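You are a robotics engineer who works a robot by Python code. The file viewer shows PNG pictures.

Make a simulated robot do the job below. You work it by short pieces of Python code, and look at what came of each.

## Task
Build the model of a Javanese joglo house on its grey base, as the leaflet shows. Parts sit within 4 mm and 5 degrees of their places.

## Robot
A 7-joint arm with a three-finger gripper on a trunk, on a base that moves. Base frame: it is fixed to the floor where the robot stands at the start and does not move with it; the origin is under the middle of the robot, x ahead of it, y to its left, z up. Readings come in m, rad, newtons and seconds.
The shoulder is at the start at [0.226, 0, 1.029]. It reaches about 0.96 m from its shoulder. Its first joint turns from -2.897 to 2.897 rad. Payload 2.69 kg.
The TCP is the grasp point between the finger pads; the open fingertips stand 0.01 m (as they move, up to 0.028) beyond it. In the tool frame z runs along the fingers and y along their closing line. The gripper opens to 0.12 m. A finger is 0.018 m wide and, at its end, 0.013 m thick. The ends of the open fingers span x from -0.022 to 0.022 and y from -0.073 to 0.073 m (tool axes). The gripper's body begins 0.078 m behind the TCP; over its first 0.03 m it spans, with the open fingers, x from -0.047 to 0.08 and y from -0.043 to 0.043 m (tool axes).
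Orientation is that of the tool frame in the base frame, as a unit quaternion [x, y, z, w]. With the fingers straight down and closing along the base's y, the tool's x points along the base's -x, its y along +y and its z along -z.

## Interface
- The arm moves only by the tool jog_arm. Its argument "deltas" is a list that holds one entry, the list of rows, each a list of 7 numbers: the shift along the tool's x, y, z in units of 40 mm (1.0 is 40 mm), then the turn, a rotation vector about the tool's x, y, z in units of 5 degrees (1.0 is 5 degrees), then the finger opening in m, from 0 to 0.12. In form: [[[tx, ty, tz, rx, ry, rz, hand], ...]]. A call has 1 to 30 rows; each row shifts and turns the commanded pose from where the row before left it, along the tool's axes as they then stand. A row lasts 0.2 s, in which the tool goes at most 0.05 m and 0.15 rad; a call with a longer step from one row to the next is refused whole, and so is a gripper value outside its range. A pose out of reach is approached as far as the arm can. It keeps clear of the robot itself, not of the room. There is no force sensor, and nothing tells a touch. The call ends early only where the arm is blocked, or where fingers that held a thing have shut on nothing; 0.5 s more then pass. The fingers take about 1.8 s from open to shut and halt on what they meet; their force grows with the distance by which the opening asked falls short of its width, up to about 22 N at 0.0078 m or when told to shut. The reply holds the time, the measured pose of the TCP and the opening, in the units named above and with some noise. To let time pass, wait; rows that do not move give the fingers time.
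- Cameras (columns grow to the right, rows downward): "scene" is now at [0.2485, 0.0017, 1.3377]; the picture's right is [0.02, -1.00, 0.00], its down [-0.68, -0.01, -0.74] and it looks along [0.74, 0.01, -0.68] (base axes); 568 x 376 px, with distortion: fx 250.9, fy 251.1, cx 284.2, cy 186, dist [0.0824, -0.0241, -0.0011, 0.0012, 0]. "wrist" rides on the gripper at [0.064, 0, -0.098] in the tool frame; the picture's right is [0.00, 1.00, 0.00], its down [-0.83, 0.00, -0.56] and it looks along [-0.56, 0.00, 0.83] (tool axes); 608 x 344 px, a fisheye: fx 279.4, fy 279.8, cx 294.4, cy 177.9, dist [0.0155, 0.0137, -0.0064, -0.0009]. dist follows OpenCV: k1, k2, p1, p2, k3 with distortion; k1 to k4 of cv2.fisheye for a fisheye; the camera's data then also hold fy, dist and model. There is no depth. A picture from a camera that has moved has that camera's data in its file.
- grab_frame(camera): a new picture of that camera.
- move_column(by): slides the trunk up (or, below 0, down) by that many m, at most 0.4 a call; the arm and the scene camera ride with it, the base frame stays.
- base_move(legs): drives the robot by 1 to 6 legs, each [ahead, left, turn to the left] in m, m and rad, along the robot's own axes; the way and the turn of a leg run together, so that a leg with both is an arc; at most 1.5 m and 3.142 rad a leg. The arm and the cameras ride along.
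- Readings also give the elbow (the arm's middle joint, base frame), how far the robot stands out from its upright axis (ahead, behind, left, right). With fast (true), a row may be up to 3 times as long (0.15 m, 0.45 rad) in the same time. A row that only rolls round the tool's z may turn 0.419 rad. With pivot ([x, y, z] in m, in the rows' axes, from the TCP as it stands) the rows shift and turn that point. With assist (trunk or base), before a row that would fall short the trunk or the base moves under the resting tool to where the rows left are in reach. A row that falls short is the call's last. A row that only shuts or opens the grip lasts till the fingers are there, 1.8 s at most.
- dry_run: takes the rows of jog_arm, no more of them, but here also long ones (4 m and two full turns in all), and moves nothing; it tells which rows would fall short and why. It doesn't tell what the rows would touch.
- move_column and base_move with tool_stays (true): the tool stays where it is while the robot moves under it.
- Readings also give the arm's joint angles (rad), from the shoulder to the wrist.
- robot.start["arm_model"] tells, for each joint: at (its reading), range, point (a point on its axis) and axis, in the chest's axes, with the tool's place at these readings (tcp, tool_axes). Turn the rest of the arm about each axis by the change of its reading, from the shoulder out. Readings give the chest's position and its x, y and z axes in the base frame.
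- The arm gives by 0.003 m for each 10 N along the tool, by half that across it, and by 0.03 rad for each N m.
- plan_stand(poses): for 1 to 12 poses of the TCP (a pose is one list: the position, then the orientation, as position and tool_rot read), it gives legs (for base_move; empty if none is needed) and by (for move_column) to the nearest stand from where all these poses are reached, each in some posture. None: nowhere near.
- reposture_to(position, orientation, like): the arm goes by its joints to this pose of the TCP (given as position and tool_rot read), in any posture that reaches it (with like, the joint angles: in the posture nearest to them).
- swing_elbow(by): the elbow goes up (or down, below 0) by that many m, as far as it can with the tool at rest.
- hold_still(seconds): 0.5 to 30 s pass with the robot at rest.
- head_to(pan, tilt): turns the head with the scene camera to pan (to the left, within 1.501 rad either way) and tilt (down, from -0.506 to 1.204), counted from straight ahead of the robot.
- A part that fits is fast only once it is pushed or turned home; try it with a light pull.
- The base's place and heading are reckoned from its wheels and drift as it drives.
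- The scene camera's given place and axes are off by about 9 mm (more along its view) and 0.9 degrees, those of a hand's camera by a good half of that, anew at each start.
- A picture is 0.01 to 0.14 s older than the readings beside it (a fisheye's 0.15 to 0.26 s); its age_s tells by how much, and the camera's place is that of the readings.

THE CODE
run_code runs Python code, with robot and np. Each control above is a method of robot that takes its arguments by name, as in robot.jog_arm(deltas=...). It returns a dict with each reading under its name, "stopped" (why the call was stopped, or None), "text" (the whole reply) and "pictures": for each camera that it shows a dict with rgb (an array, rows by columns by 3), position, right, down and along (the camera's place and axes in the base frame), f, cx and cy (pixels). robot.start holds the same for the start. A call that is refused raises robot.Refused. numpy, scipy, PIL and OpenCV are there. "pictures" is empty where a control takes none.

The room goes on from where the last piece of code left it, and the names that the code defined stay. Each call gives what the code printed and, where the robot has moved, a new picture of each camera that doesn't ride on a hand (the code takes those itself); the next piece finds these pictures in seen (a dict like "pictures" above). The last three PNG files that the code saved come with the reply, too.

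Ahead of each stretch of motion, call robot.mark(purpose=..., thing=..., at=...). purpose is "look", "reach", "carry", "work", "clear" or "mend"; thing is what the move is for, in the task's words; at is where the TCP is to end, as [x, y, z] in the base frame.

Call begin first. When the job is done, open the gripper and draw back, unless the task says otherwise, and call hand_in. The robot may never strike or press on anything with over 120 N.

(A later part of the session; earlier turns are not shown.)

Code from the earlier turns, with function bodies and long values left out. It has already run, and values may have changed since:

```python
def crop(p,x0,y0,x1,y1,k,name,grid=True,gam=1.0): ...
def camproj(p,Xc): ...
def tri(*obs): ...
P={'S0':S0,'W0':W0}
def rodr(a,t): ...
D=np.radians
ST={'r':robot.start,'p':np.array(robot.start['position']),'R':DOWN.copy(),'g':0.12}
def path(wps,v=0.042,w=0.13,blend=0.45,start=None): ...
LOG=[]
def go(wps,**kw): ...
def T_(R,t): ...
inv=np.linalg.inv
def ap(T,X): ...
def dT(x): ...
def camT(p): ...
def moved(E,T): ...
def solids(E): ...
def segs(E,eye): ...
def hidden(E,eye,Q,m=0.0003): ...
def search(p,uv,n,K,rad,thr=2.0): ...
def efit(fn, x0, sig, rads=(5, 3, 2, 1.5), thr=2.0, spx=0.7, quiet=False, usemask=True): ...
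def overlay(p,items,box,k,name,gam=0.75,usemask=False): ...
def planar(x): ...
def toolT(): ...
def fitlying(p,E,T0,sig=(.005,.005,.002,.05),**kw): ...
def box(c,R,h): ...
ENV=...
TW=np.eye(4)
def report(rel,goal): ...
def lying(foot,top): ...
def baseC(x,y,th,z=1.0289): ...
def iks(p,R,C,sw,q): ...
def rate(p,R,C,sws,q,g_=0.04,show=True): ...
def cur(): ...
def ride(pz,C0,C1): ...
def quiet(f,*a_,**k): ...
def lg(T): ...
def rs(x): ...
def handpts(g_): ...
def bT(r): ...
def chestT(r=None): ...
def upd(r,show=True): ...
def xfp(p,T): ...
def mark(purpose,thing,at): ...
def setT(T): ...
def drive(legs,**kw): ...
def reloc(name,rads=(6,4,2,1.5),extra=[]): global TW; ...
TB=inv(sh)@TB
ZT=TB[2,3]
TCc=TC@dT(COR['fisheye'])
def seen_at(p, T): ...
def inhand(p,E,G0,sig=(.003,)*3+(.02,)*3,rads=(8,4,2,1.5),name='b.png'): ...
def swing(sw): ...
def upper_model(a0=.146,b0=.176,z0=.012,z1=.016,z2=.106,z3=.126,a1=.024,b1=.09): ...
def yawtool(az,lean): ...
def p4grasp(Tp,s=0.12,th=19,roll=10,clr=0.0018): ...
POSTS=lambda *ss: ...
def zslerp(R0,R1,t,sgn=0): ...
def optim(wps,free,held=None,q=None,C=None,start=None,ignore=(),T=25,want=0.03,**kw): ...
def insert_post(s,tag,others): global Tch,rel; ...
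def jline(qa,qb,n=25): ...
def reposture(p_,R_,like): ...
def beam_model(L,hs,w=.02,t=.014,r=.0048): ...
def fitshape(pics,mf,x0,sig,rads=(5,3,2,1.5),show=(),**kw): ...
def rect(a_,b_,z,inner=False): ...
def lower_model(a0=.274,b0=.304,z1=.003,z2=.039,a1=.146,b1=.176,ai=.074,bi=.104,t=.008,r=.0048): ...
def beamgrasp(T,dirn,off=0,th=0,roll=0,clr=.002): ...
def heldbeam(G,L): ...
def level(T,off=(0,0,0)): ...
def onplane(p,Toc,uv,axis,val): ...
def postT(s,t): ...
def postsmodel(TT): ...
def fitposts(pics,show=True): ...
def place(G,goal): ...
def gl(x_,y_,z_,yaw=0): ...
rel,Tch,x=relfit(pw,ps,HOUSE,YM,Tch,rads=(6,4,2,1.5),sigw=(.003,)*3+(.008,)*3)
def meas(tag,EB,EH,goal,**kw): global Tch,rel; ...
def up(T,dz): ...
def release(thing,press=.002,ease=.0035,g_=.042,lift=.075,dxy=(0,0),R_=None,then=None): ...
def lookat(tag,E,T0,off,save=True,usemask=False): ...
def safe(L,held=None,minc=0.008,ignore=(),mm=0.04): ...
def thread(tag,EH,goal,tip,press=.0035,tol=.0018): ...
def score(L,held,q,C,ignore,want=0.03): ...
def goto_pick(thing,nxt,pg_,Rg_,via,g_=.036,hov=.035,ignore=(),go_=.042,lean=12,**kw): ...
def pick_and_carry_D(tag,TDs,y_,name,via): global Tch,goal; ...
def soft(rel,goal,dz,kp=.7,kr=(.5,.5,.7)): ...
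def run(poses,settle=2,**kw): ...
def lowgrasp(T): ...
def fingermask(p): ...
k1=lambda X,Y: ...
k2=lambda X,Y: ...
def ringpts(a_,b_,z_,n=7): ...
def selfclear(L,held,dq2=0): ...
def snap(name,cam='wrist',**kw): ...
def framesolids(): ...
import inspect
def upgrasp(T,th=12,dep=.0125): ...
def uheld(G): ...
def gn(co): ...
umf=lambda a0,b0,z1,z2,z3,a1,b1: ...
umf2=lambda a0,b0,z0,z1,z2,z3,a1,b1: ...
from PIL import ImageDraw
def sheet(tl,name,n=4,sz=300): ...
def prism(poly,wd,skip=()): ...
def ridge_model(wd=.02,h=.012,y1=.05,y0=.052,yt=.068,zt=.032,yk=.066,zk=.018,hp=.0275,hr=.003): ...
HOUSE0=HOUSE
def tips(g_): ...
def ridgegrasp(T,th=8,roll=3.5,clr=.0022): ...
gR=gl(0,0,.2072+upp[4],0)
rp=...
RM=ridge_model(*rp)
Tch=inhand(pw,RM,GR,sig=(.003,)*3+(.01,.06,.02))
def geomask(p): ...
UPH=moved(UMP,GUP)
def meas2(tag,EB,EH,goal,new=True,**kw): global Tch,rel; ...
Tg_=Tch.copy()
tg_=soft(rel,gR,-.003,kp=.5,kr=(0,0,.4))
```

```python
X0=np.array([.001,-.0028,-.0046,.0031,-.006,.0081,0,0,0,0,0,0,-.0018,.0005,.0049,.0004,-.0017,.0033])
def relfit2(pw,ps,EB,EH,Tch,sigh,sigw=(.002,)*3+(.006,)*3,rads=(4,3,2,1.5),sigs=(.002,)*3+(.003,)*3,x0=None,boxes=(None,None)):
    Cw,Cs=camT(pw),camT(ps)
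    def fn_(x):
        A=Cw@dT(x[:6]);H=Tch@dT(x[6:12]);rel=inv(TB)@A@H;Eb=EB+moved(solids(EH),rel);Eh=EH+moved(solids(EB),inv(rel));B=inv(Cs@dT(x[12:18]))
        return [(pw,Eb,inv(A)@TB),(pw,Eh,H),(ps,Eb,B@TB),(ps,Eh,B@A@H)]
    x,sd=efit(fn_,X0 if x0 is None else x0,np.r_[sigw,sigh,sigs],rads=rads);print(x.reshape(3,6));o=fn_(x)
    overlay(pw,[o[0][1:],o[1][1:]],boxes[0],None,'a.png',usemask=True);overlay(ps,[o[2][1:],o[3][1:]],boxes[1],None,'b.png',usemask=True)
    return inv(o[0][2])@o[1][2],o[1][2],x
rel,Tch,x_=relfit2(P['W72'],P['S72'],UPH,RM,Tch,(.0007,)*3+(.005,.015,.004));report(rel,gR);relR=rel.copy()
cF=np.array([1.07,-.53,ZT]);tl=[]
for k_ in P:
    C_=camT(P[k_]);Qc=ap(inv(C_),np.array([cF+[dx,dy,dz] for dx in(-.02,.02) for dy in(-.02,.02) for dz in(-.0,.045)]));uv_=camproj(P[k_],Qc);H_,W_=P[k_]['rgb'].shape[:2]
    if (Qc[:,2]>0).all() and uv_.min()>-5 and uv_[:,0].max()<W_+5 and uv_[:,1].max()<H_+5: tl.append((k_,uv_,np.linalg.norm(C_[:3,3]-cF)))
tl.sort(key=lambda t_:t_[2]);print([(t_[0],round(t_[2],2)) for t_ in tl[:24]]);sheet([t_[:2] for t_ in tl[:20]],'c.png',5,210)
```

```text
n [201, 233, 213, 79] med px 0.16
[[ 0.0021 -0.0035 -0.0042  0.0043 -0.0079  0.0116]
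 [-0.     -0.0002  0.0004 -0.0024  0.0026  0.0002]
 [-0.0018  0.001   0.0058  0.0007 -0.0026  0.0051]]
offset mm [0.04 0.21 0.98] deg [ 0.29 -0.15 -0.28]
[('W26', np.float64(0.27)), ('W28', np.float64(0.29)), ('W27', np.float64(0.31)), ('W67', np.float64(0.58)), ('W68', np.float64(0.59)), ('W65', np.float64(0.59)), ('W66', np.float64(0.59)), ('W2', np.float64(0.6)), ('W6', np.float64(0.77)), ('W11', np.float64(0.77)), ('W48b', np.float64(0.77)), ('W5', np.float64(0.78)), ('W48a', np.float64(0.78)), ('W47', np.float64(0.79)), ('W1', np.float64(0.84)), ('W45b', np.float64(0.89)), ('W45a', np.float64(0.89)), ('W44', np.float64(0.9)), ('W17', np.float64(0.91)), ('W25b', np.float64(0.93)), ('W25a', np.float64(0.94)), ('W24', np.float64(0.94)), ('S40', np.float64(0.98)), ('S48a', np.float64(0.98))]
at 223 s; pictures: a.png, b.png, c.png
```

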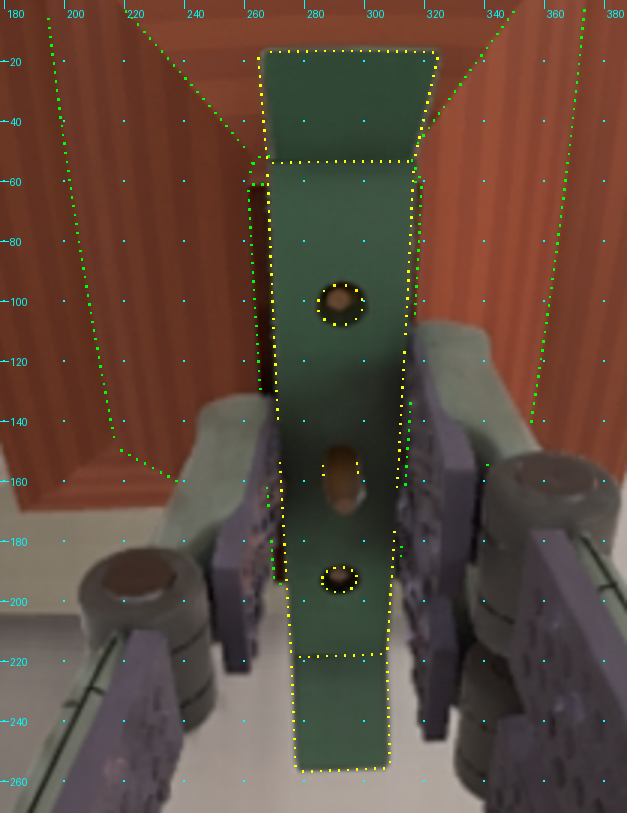

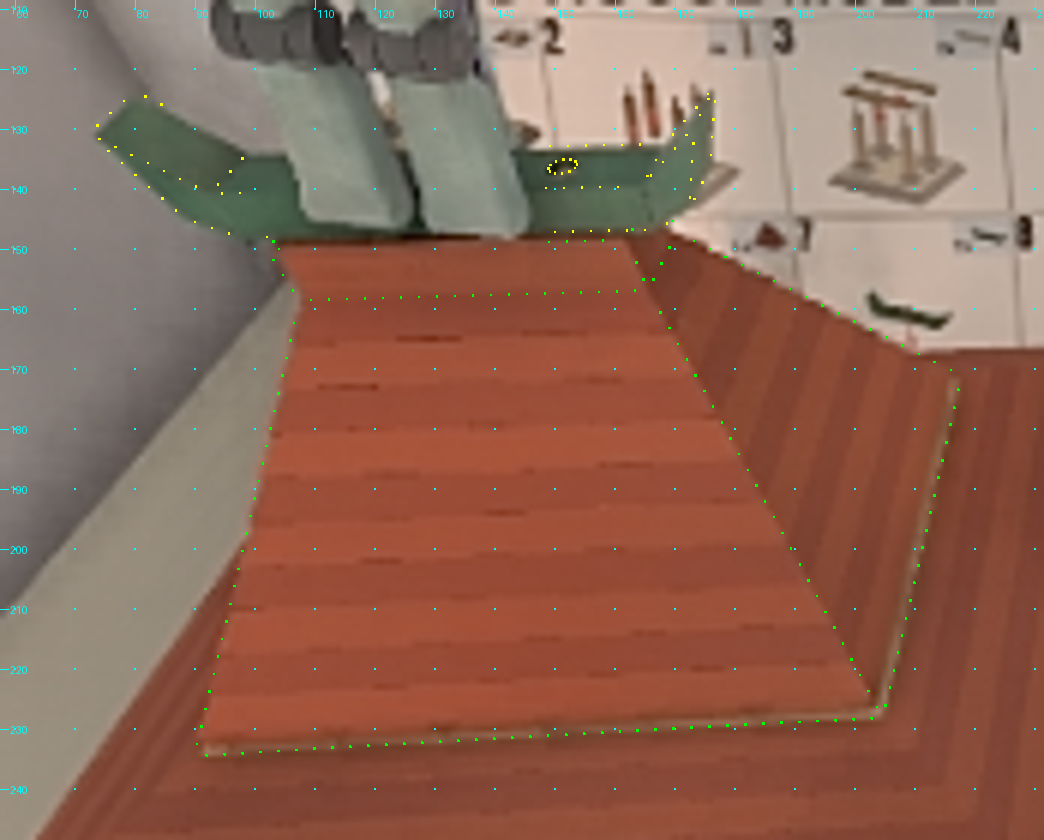

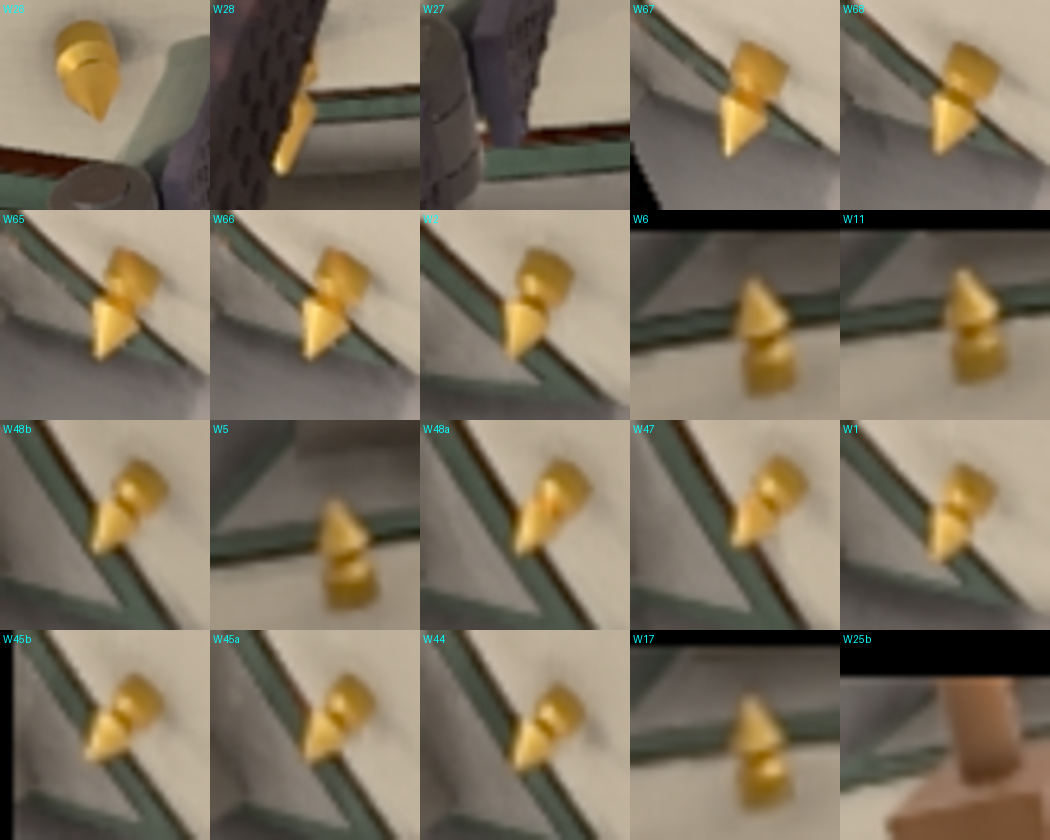

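```python
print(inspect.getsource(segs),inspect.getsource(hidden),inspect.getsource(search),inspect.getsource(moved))
for k_,nm in(('W26','a.png'),('W67','b.png'),('W2','c.png')):
    uv_=[t_[1] for t_ in tl if t_[0]==k_][0];c_=((uv_.min(0)+uv_.max(0))/2).astype(int);h_=32 if k_=='W26' else 20;crop(P[k_],c_[0]-h_,c_[1]-h_,c_[0]+h_,c_[1]+h_,12 if h_>20 else 18,nm)
```

```text
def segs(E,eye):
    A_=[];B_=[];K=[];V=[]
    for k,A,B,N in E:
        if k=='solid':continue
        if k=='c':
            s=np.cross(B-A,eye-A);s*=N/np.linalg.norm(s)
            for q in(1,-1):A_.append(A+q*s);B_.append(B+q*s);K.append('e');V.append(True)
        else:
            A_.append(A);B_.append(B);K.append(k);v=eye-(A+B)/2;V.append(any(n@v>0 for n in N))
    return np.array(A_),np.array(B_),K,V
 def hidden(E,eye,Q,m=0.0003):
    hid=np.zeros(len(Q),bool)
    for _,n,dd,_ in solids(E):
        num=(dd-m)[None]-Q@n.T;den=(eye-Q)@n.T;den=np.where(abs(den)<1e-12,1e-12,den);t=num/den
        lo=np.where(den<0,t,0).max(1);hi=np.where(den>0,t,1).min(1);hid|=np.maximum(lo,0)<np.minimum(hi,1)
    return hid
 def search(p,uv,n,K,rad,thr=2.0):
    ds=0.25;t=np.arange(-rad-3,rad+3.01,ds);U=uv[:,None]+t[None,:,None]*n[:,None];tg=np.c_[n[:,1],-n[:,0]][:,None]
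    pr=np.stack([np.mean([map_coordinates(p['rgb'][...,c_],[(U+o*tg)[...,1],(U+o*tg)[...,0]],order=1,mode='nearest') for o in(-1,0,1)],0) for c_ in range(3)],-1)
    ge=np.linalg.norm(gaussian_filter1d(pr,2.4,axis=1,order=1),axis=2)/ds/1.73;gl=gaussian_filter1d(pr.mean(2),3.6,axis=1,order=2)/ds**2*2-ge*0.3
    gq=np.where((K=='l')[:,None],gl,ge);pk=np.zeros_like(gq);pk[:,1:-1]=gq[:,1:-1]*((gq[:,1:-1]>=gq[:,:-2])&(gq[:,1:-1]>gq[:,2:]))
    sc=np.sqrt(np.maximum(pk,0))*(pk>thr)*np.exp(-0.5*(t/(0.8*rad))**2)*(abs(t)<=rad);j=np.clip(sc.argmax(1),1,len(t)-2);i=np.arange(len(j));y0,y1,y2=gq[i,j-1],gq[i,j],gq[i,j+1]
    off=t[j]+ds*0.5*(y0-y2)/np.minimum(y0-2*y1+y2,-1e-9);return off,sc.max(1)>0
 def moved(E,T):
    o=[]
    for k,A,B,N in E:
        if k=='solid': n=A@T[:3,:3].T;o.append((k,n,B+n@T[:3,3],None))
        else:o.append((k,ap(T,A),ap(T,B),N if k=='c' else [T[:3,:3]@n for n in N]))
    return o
at 223 s; pictures: a.png, b.png, c.png
```

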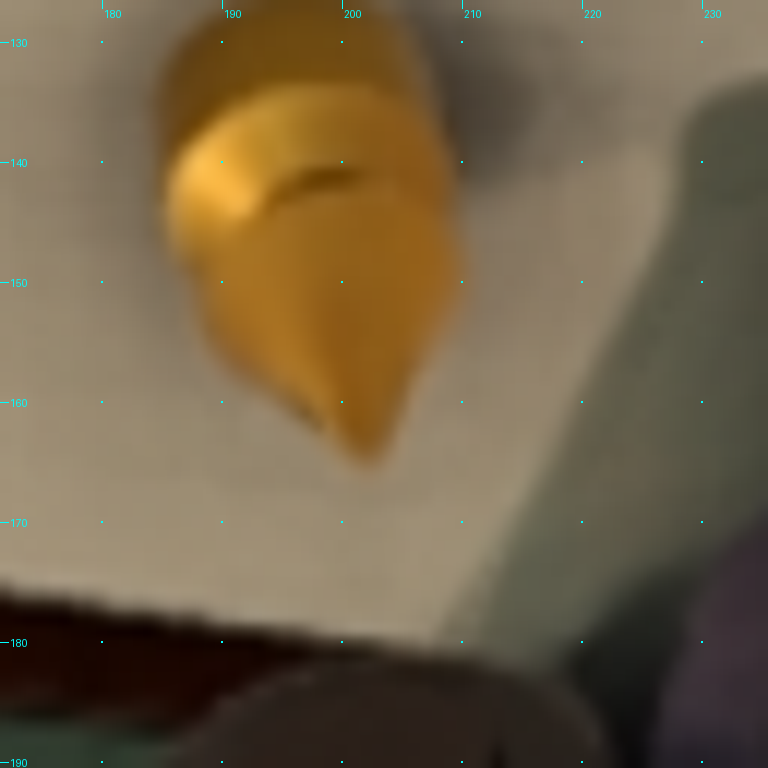

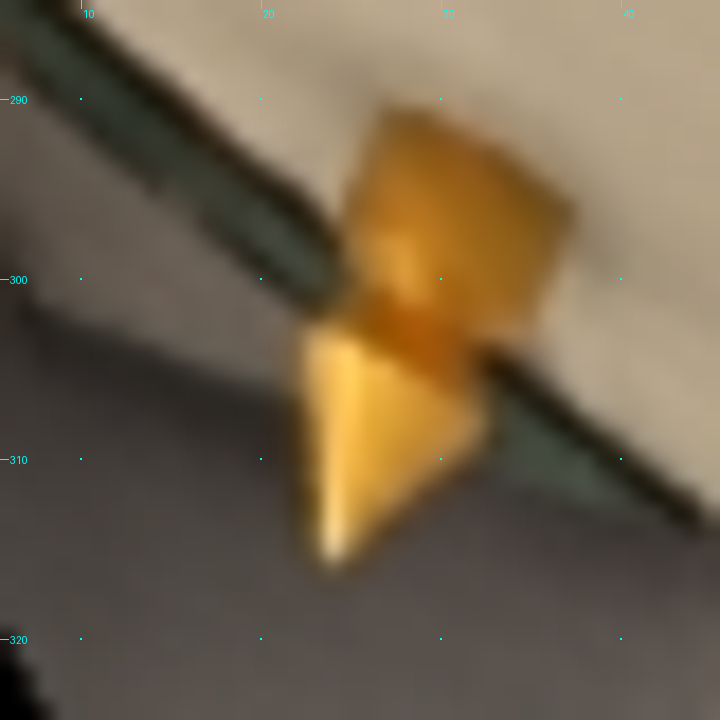

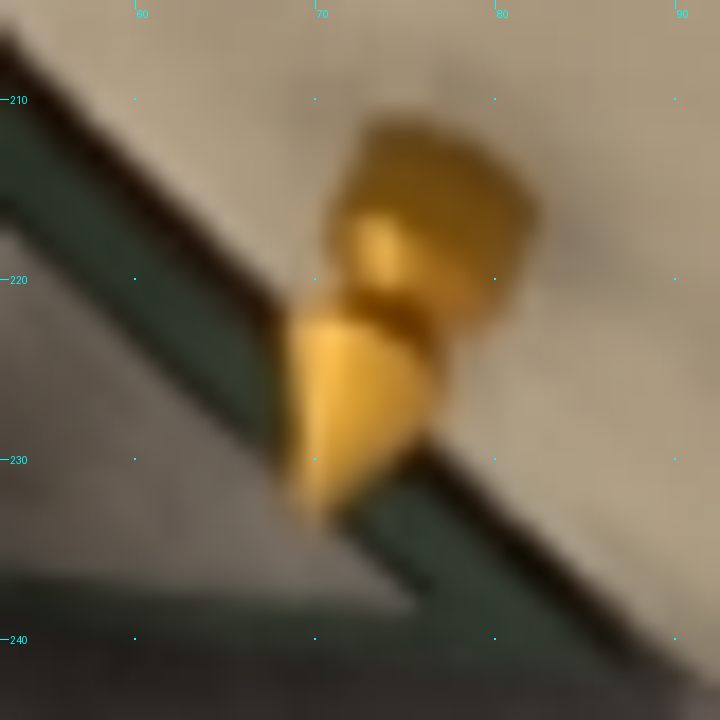

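```python
def segs(E,eye):
    A_=[];B_=[];K=[];V=[]
    for k,A,B,N in E:
        if k=='solid':continue
        if k=='c':
            r0,r1=N if np.ndim(N) else (N,N);h_=np.linalg.norm(B-A);a_=(B-A)/h_;v=eye-A;ez=v@a_;e1=v-ez*a_;rho=np.linalg.norm(e1);e1/=rho;e2=np.cross(a_,e1);c_=(r0+(r1-r0)*ez/h_)/rho;ok=abs(c_)<.97;c_=np.clip(c_,-1,1)
            for q in(1,-1):d_=c_*e1+q*np.sqrt(1-c_*c_)*e2;A_.append(A+r0*d_);B_.append(B+r1*d_);K.append('e');V.append(ok)
        else:
            A_.append(A);B_.append(B);K.append(k);v=eye-(A+B)/2;V.append(any(n@v>0 for n in N))
    return np.array(A_),np.array(B_),K,V
def revol(prof,n=20,rings=None):
    prof=np.array(prof,float);E=[];NN=[(0,-1.)]
    for (r0,z0),(r1,z1) in zip(prof,prof[1:]):
        m=np.array([z1-z0,r0-r1]);m/=np.linalg.norm(m);NN.append(m);E.append(('c',np.array([0,0,z0]),np.array([0,0,z1]),(r0,r1)));t=np.arange(n)*2*np.pi/n
        Nn=np.vstack([np.c_[m[0]*np.cos(t),m[0]*np.sin(t),np.full(n,m[1])],[0,0,1],[0,0,-1]]);E.append(('solid',Nn,np.r_[np.full(n,m[0]*r0+m[1]*z0),z1,-z0],None))
    NN.append((0,1.))
    for i,(r_,z_) in enumerate(prof):
        if rings is not None and i not in rings:continue
        nn=n if r_>.004 else 6;t=np.linspace(0,2*np.pi,nn+1);rr=r_/np.cos(np.pi/nn);Q=np.c_[rr*np.cos(t),rr*np.sin(t),np.full(nn+1,z_)]
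        for j in range(nn):tm=(t[j]+t[j+1])/2;E.append(('o',Q[j],Q[j+1],[np.array([m[0]*np.cos(tm),m[0]*np.sin(tm),m[1]]) for m in NN[i:i+2]]))
    return E
def fin_model(r0=.011,z1=.014,rn=.007,zn=.02,rc=.009,zc=.025,zt=.044): return revol([(r0,0),(r0,z1),(rn,zn),(rc,zc),(.0012,zt)],rings=(0,1,3,4))
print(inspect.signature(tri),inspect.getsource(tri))
rays_=[]
from scipy.optimize import least_squares
obs=[('W26',(202,164.5)),('W67',(24,315.5)),('W2',(69.7,233))]
so=least_squares(lambda x:np.concatenate([camproj(P[k_],ap(inv(camT(P[k_])),x[None]))[0]-uv for k_,uv in obs]),[1.07,-.53,.82]);print(so.x,so.x[2]-ZT,so.fun)
fk_=['W26','W67','W2','W65','W6','W48b','W1']
TF,fp=fitshape(fk_,fin_model,[so.x[0],so.x[1],0,.011,.014,.007,.02,.009,.025,.044],[.003,.003,.001]+[.002]*7,rads=(4,3,2,1.5),usemask=False,show=[(0,'a.png'),(1,'b.png'),(2,'c.png')]);FM=fin_model(*fp)
```

```text
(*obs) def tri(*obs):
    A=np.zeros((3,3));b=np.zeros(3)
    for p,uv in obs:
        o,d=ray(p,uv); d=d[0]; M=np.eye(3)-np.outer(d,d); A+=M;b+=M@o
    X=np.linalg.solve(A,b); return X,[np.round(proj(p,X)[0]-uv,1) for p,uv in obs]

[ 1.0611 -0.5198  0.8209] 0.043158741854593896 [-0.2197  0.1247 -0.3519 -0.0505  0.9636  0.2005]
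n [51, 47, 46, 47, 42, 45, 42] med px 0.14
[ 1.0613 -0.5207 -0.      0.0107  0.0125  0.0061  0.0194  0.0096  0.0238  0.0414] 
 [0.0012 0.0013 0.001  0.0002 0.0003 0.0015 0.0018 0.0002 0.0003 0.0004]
at 223 s; pictures: a.png, b.png, c.png
```

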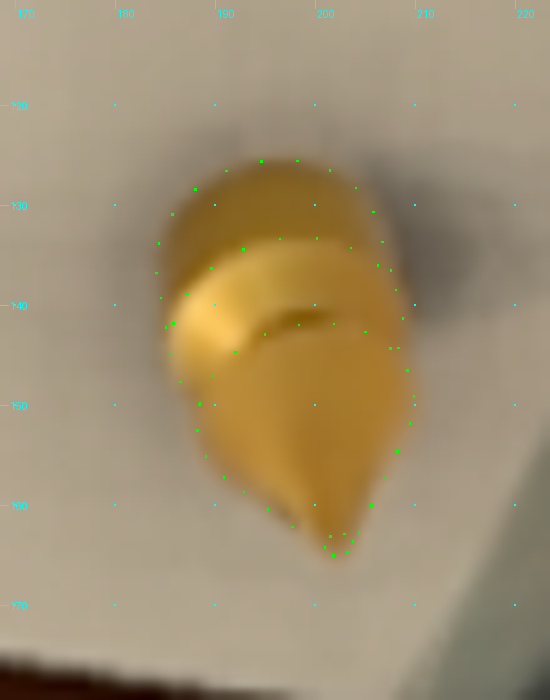

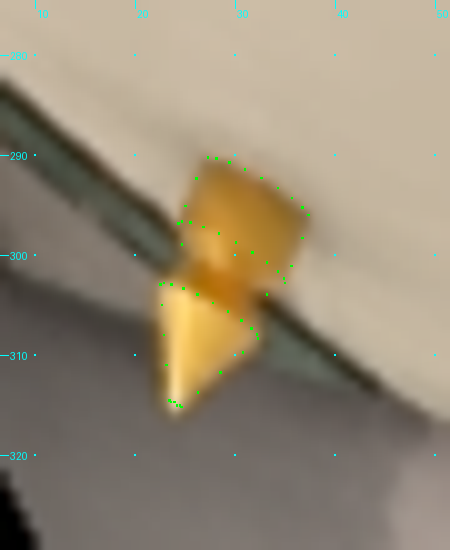

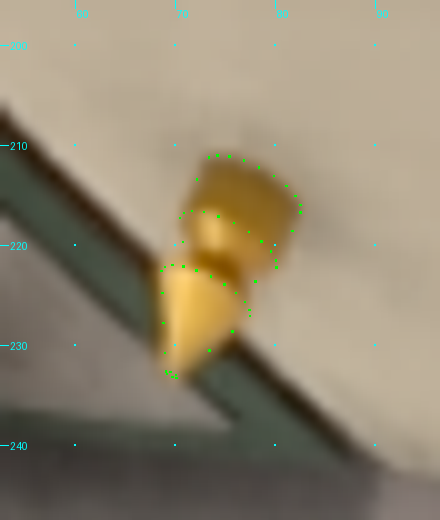

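```python
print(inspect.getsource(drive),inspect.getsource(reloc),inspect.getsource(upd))
print({tuple(np.round(P[k_]['r']['robot x, y, heading'],2)) for k_ in P if 'r' in P[k_]});print(ENV['table'],ENV['bwall'],ENV['oil'])
def fingrasp(c_,az,th,clr=.002):
    R_=yawtool(az,th);p_=np.array(c_)+[0,0,.009]-R_[:,2]*.026;p_[2]=c_[2]+clr-(tips(.022)@R_.T)[:,2].min();return p_,R_
gF=gl(0,0,gR[2,3]+.0008+rp[1],0);qn=np.array(ST['r']['joint angles'])
for dx,dy in((0,-.22),(.03,-.18),(.05,-.15)):
    C_=T_(np.eye(3),[dx,dy,0])@chestT();print('==',dx,dy)
    rate(*fingrasp(TF[:3,3],165,5),C_,(160,175),[1.1,1.6,-1.5,.8,1.6,-1.5,0.]);pp_,Rp_=fingrasp((TB@gF)[:3,3],235,5);rate(pp_+[0,0,.04],Rp_,C_,(170,178,186),qn)
fl=np.array([(x_,y_,z_) for x_ in(-.1,.15,.4) for y_ in(-.5,-.7) for z_ in(0,.3)]);sc=[]
for k_ in P:
    Qc=ap(inv(camT(P[k_])),fl);uv_=camproj(P[k_],Qc);H_,W_=P[k_]['rgb'].shape[:2];ok=(Qc[:,2]/np.linalg.norm(Qc,axis=1)>.45)&(uv_[:,0]>0)&(uv_[:,0]<W_)&(uv_[:,1]>0)&(uv_[:,1]<H_)
    if ok.sum()>1:sc.append((k_,int(ok.sum()),np.round(camT(P[k_])[:3,3],2)))
print(sc)
```

```text
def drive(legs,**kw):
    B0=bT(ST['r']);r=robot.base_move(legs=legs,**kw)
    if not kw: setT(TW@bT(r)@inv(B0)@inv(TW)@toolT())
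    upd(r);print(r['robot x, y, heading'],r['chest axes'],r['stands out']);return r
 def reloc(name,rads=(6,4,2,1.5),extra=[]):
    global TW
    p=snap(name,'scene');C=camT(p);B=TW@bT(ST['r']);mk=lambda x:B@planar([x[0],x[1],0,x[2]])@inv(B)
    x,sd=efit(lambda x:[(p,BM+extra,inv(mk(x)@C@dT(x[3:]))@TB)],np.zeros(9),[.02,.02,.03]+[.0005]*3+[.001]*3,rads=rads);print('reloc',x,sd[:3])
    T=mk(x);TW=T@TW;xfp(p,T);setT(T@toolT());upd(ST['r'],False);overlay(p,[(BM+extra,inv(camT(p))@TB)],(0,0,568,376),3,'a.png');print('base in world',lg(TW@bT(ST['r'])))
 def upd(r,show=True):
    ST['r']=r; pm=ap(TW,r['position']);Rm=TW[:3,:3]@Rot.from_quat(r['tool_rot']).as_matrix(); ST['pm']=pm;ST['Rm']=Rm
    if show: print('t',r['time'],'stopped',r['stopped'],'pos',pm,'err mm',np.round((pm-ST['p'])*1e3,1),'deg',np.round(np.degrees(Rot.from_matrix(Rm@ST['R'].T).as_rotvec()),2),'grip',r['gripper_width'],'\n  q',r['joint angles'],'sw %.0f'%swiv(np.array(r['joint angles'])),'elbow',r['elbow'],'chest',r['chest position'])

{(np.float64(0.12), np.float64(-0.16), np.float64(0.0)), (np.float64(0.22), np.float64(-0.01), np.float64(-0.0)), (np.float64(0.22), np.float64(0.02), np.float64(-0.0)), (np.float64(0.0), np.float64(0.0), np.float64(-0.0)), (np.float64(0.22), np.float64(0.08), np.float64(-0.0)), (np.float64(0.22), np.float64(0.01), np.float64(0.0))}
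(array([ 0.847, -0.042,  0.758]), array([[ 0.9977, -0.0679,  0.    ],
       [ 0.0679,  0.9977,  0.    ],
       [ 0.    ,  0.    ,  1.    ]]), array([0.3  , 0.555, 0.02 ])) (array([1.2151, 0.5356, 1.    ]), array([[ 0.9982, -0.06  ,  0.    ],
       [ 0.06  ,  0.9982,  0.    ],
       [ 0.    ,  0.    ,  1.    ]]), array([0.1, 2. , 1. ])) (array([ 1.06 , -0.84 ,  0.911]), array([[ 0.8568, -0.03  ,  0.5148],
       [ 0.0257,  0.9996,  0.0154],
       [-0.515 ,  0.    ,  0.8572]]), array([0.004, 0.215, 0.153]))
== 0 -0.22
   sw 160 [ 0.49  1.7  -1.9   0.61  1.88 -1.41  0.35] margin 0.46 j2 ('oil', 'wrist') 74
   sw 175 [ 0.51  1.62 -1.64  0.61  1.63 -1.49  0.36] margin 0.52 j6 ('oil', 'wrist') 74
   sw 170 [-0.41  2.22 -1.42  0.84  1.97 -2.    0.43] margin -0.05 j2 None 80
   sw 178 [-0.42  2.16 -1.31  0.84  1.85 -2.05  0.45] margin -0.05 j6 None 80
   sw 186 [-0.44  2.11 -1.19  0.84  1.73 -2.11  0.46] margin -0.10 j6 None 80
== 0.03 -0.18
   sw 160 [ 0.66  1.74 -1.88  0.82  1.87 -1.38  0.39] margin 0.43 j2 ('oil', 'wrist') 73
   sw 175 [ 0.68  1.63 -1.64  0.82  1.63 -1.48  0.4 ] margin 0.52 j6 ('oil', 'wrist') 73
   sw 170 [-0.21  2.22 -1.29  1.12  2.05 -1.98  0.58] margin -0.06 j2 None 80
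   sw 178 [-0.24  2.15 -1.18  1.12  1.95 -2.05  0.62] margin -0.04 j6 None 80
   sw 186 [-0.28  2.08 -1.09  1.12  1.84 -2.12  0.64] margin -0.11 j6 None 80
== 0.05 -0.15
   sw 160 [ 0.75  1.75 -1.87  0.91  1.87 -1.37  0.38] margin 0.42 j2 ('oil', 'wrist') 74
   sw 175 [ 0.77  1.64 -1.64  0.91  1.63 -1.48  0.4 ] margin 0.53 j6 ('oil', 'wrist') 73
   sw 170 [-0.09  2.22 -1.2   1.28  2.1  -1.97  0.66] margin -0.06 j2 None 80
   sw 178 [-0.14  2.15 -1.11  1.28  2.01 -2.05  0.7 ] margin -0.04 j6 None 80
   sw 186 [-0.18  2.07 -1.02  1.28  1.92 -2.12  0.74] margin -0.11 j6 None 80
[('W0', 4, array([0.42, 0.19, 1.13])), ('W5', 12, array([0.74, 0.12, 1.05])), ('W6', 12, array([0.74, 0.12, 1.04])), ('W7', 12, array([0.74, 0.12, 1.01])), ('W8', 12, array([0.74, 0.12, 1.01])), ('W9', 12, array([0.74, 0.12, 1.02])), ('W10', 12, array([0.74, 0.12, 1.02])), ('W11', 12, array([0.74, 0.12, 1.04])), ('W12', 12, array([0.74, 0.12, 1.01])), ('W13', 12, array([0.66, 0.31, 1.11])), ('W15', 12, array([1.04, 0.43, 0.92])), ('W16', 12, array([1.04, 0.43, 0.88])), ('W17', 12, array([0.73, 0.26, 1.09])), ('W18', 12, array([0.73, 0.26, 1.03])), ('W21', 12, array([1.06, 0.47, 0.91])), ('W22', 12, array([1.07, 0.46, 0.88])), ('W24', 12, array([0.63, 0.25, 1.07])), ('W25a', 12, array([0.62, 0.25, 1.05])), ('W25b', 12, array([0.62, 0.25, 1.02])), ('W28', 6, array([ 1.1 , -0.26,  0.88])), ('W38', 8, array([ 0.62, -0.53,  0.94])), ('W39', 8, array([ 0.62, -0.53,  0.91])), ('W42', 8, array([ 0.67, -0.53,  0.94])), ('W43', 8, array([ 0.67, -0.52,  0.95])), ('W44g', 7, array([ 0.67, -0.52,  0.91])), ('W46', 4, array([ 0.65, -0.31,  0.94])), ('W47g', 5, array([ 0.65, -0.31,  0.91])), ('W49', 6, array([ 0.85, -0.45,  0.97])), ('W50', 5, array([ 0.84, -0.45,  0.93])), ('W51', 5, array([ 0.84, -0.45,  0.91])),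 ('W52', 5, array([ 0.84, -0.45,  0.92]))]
at 223 s; pictures: none, as the robot has not moved
```

```python
for k_,nm in(('W24','a.png'),('W13','b.png'),('W42','c.png')):
    im=crop(P[k_],0,0,608,344,2,nm,grid=False,gam=.8);dd=ImageDraw.Draw(im)
    for z_,col in((0,(255,0,0)),(.3,(0,255,255))):
        tt_=np.linspace(0,2*np.pi,60);Qc=ap(inv(camT(P[k_])),np.c_[.16+.31*np.cos(tt_),-.33+.31*np.sin(tt_),tt_*0+z_])
        for u_,v_ in camproj(P[k_],Qc[Qc[:,2]>0.05]):dd.ellipse([2*u_-1,2*v_-1,2*u_+2,2*v_+2],fill=col)
    im.save(nm)
for dx,dy in((.03,-.17),):
    C_=T_(np.eye(3),[dx,dy,0])@chestT()
    for az in(235,255,275):
        pp_,Rp_=fingrasp((TB@gF)[:3,3],az,9);print(az,pp_);rate(pp_+[0,0,.03],Rp_,C_,(172,178,186),qn)
print([ (l_ if not isinstance(l_,(tuple,list,dict)) else type(l_)) for l_ in LOG[:2]])
```

```text
235 [0.6865 0.0853 1.1618]
   sw 172 [-0.11  2.19 -1.2   1.28  2.02 -1.92  0.64] margin -0.02 j2 None 80
   sw 178 [-0.14  2.13 -1.13  1.28  1.95 -1.97  0.67] margin 0.03 j2 None 80
   sw 186 [-0.18  2.06 -1.04  1.28  1.85 -2.05  0.7 ] margin -0.04 j6 None 80
255 [0.6878 0.0847 1.1618]
   sw 172 [-0.09  2.19 -1.2   1.27  2.07 -1.89  0.28] margin -0.02 j2 None 80
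   sw 178 [-0.12  2.13 -1.14  1.27  2.   -1.95  0.31] margin 0.03 j2 None 80
   sw 186 [-0.16  2.06 -1.05  1.27  1.9  -2.02  0.34] margin -0.02 j6 None 80
275 [0.6892 0.0846 1.1618]
   sw 172 [-0.09  2.19 -1.22  1.23  2.12 -1.89 -0.09] margin -0.02 j2 None 80
   sw 178 [-0.12  2.13 -1.15  1.23  2.05 -1.94 -0.06] margin 0.03 j2 None 80
   sw 186 [-0.16  2.06 -1.06  1.23  1.95 -2.01 -0.02] margin -0.01 j6 None 80
[<class 'tuple'>, <class 'tuple'>]
at 223 s; pictures: a.png, b.png, c.png
```

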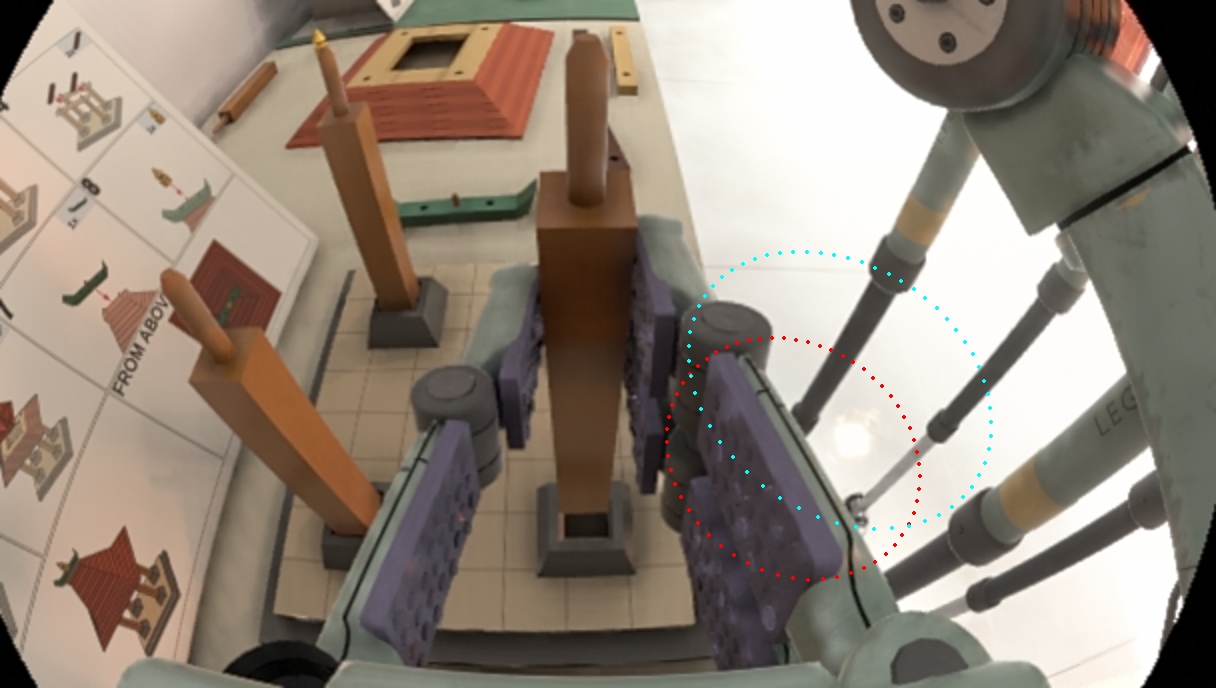

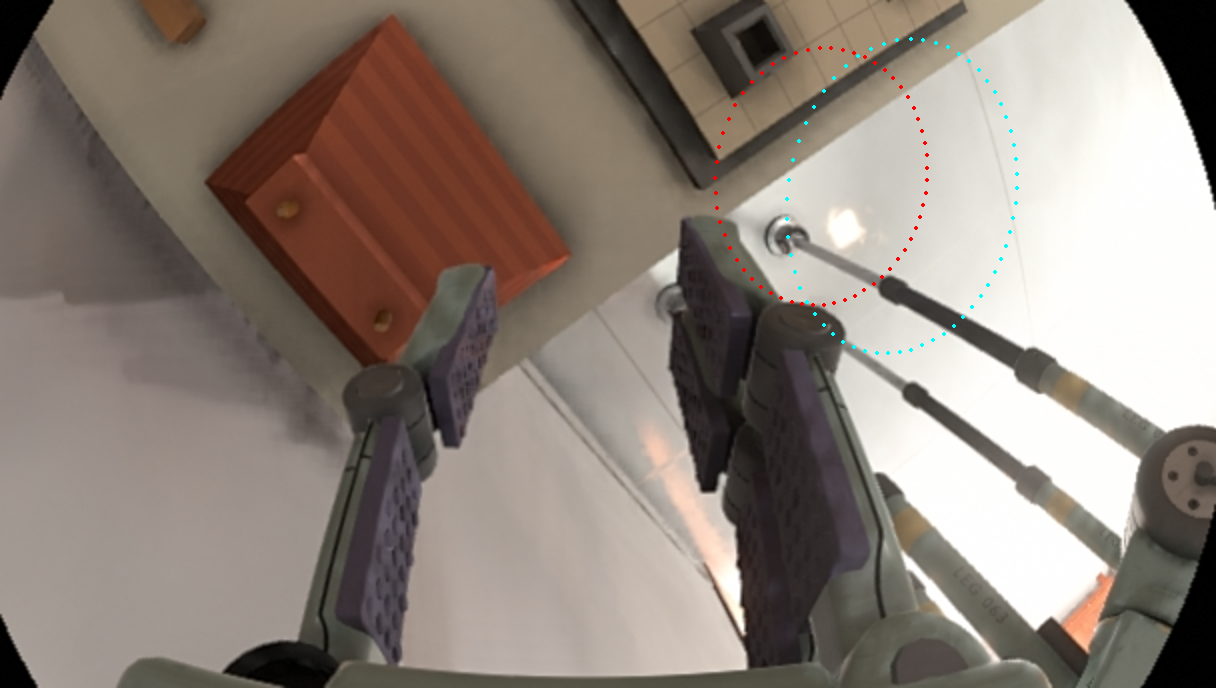

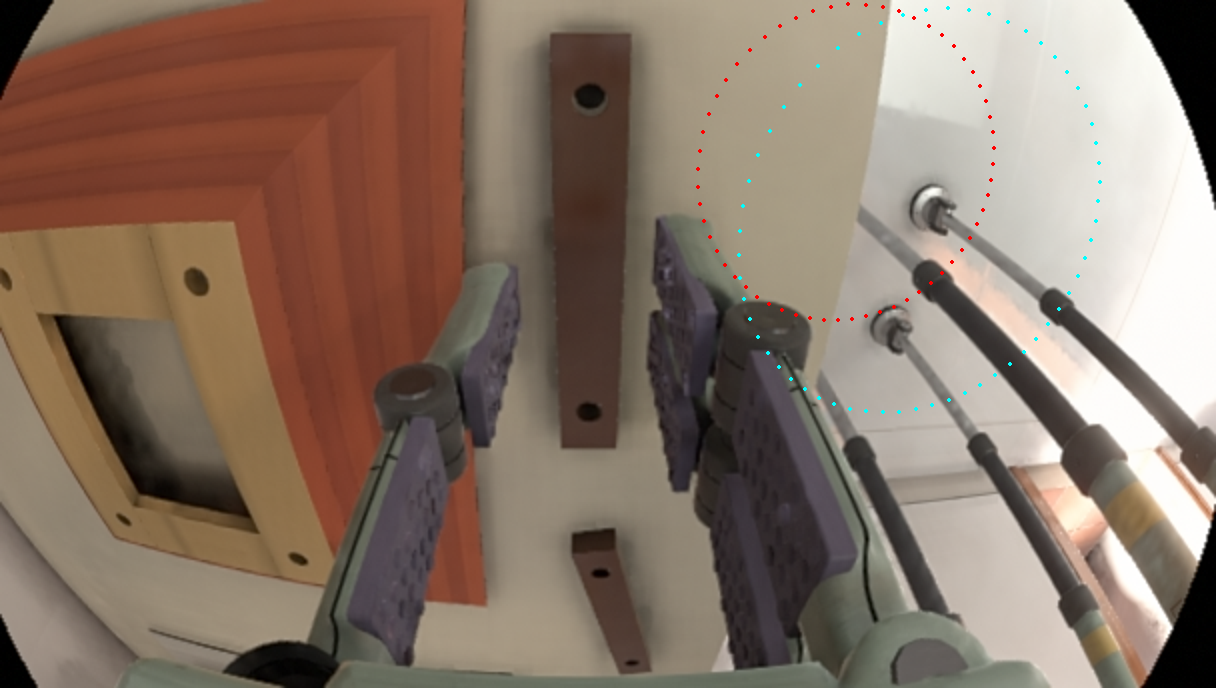

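```python
GRD=gl(0,.0002,gR[2,3]+.0008,-.003);RMH=moved(RM,GRD);HOUSE=HOUSE0+UPH+RMH
ENV['rid']=box(ap(TB@GRD,[0,0,.006]),TB[:3,:3],[.01,.05,.0065])
for s_ in(-1,1):ENV['horn%d'%s_]=box(ap(TB@GRD,[0,s_*.059,.016]),TB[:3,:3],[.01,.009,.013])
pgf,Rgf=fingrasp(TF[:3,3],165,10);dW=np.array([.03,-.15,0])
p1=ST['p']+[0,0,.003];R0=ST['R'].copy()
L=path([(p1+[0,-.012,.045],rodr([1,0,0],D(3))@R0,.042),([.80,-.10,1.17],rodr([.7,-.7,0],D(4))@zslerp(R0,Rgf,.45),.042),(pgf-dW+[-.045,.035,.13],Rgf,.042)],start=(p1,R0,.042))
safe(L,ignore=('rid/fing','up4/fing'),mm=-1);print(np.round([l[0] for l in L[:6]],3))
mark('clear','ridge piece',p1);run([(p1,R0,0),(p1,R0,.042)]);mark('reach','finial',pgf);run(L)
ps=snap('S73','scene');crop(ps,20,90,340,330,3,'c.png')
```

```text
rows 18 ikerr 0.0001 q [ 0.88  1.75 -1.41  1.18  1.58 -1.64  0.57] swiv -178 margin [1.93 0.15 1.16 0.96 0.67 0.01 2.43] maxdq 0.08 
    {'up4/fing': (16, 0), 'rid/fing': (15, 0), 'horn-1/fing': (16, 2)}
[[ 0.69   0.082  1.163]
 [ 0.696  0.067  1.184]
 [ 0.712  0.039  1.186]
 [ 0.728  0.013  1.185]
 [ 0.745 -0.013  1.182]
 [ 0.761 -0.039  1.177]]
t 223.4 stopped None pos [0.6905 0.0881 1.1477] err mm [ 0.9  2.3 -0.7] deg [-0.06 -0.32 -0.11] grip 0.0424 
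  q [0.384, 1.984, -0.97, 1.632, 2.164, -1.951, -0.113] sw -175 elbow [0.6544, -0.2456, 1.1892] chest [0.2466, -0.1525, 1.0255]
t 227.8 stopped None pos [ 0.9845 -0.3335  0.9448] err mm [2.6 1.  1.2] deg [-0.08 -0.18 -0.25] grip 0.0424 
  q [0.876, 1.756, -1.417, 1.178, 1.587, -1.635, 0.579] sw -179 elbow [0.5968, -0.4014, 1.0943] chest [0.2466, -0.1526, 1.0254]
at 228 s; pictures: scene, c.png
```

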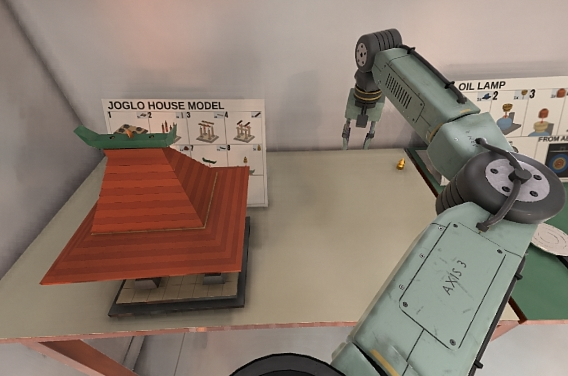

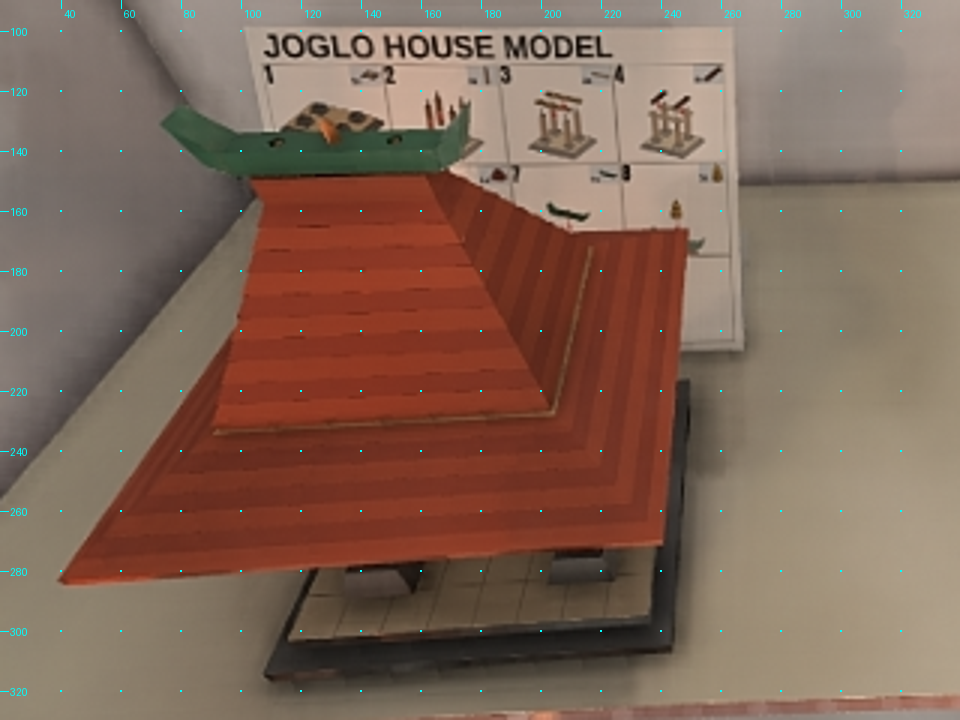

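```python
mark('reach','finial',pgf);r_=drive([[.03,-.15,0]]);print(r_['stopped'])
mark('look','ridge piece and finial',ST['pm']);r_=robot.head_to(pan=.36,tilt=.745);upd(r_)
ST['p']=ST['pm']-np.array([.0026,.001,.0012])*.5;ST['R']=ST['Rm'].copy()
def reloc2(name,rads=(8,6,4,2,1.5)):
    global TW
    p=snap(name,'scene');geomask(p);C=camT(p);B=TW@bT(ST['r']);mk=lambda x:B@planar([x[0],x[1],0,x[2]])@inv(B)
    x,sd=efit(lambda x:[(p,HOUSE,inv(mk(x)@C@dT(x[3:]))@TB),(p,FM,inv(mk(x)@C@dT(x[3:]))@TF)],np.zeros(9),[.02,.02,.02]+[.0008]*3+[.002]*3,rads=rads);print('reloc',x,sd[:3])
    T=mk(x);TW=T@TW;xfp(p,T);setT(T@toolT());upd(ST['r'],False);overlay(p,[(HOUSE,inv(camT(p))@TB),(FM,inv(camT(p))@TF)],(0,0,568,376),2,'a.png');print('base in world',lg(TW@bT(ST['r'])))
reloc2('S74');pw=snap('W74',save='b.png');overlay(pw,[(FM,inv(camT(pw))@TF)],None,None,'c.png')
```

```text
t 229.8 stopped None pos [ 1.0138 -0.4829  0.944 ] err mm [0.1 2.2 0.4] deg [-0.08 -0.18  0.1 ] grip 0.0424 
  q [0.876, 1.756, -1.417, 1.178, 1.587, -1.635, 0.579] sw -179 elbow [0.6302, -0.5519, 1.0952] chest [0.2774, -0.3035, 1.0248]
[0.1559, -0.302, -0.005] [[1.0, -0.0021, 0.0], [0.0021, 1.0, 0.0001], [0.0, -0.0001, 1.0]] [0.897, 0.306, 0.306, 0.313]
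None
t 231.1 stopped None pos [ 1.0139 -0.4832  0.9441] err mm [0.2 1.9 0.5] deg [-0.08 -0.18  0.1 ] grip 0.0424 
  q [0.876, 1.756, -1.417, 1.178, 1.587, -1.635, 0.579] sw -179 elbow [0.6262, -0.5548, 1.0948] chest [0.2775, -0.3038, 1.0249]
n [738, 44] med px 0.25
reloc [-0.0016 -0.0005 -0.0001  0.      0.0008  0.0008  0.001  -0.0013  0.0014] [0.001  0.0011 0.0021]
base in world [ 0.1546 -0.3015  0.      0.      0.     -0.0052]
at 231 s; pictures: scene, a.png, b.png, c.png
```

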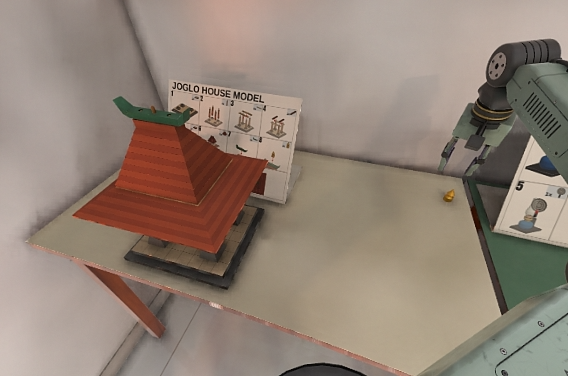

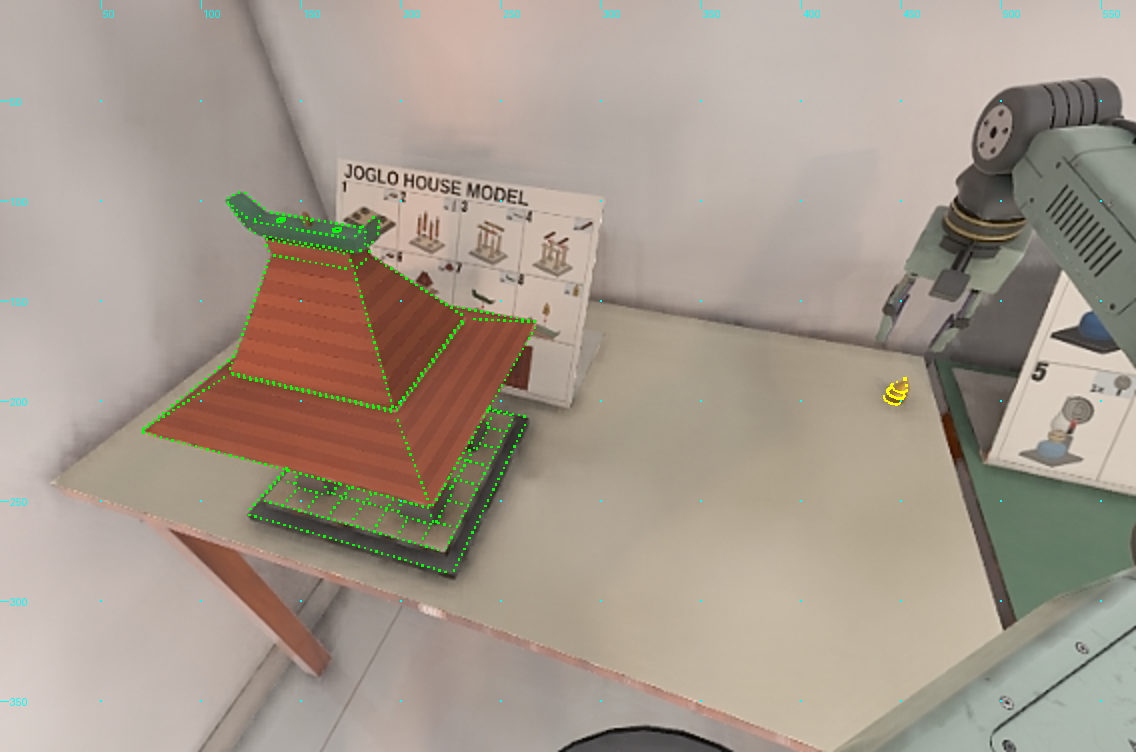

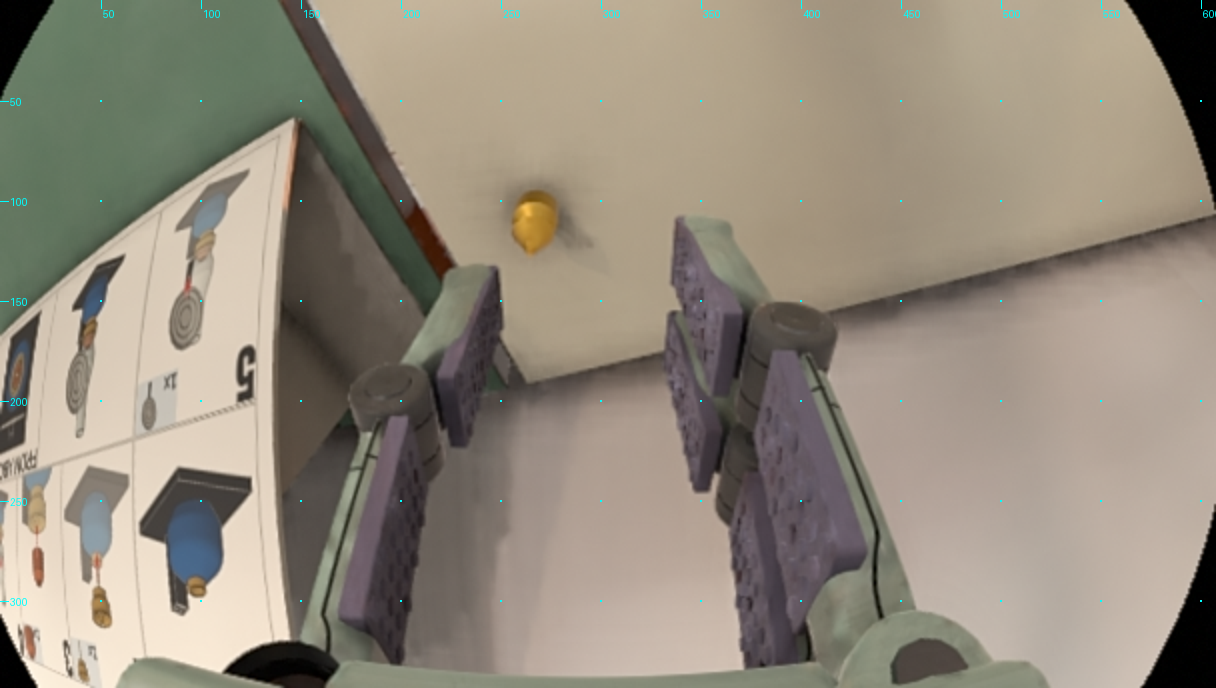

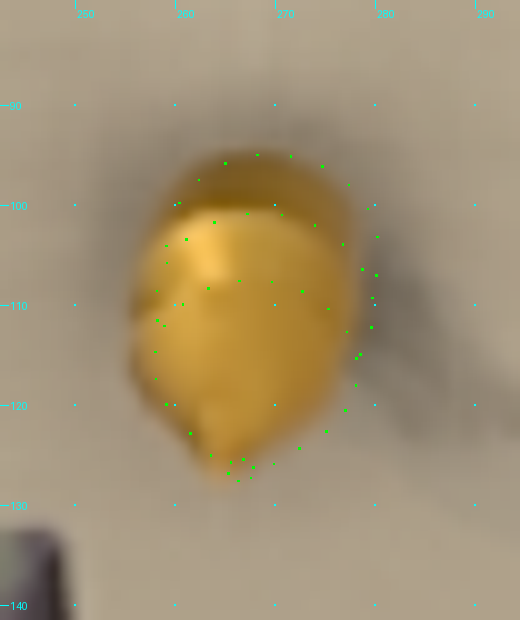

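```python
Tf1=fitlying(P['W74'],FM,TF,sig=(.005,.005,.0005,.0001),rads=(5,3,2,1.5),usemask=False)
pgf,Rgf=fingrasp(Tf1[:3,3]*[1,1,0]+[0,0,ZT]-(ST['pm']-ST['p'])*[1,1,0],165,10)
L=path([(pgf-Rgf[:,2]*.075,Rgf,.042),(pgf-Rgf[:,2]*.03,Rgf,.042)],v=.03);safe(L);mark('reach','finial',pgf);run(L)
pw=snap('W75',save='a.png')
TF2,fp=fitshape(['W75','W74']+fk_,fin_model,np.r_[Tf1[:2,3],0,fp],[.003,.003,.001]+[.001]*7,rads=(6,4,3,2,1.5),usemask=False,show=[(0,'b.png')]);FM=fin_model(*fp)
Tf2=fitlying(pw,FM,TF2,sig=(.005,.005,.001,.0001),rads=(6,4,3,2,1.5),usemask=False);Tsf=toolT()@TCc@inv(camT(pw))@Tf2;print(lg(Tsf))
```

```text
n [47] med px 0.18
d [-0.0008 -0.0018  0.     -0.    ] sd [0.0003 0.0002 0.0005 0.0001]
rows 6 ikerr 0.0001 q [ 0.8   1.62 -1.51  0.98  1.5  -1.49  0.44] swiv -178 margin [1.99 0.42 1.06 0.94 1.28 0.38 2.44] maxdq 0.07 
    {}
t 232.7 stopped None pos [ 1.051  -0.5194  0.8431] err mm [ 1.2  1.  -0.1] deg [-0.08 -0.18 -0.25] grip 0.0424 
  q [0.801, 1.625, -1.51, 0.977, 1.504, -1.494, 0.443] sw -178 elbow [0.654, -0.5377, 1.047] chest [0.2786, -0.3031, 1.0243]
n [56, 46, 50, 48, 47, 47, 42, 45, 42] med px 0.15
[ 1.0615 -0.5215  0.      0.0109  0.0125  0.006   0.0192  0.0098  0.0237  0.0411] 
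 [0.0009 0.0009 0.001  0.0001 0.0003 0.0009 0.0009 0.0001 0.0003 0.0003]
n [56] med px 0.23
d [0.0006 0.0006 0.0003 0.    ] sd [0.0004 0.0001 0.0006 0.0001]
[ 1.0588 -0.5235  0.778   0.0017  0.0015  0.0039]
at 233 s; pictures: scene, a.png, b.png
```

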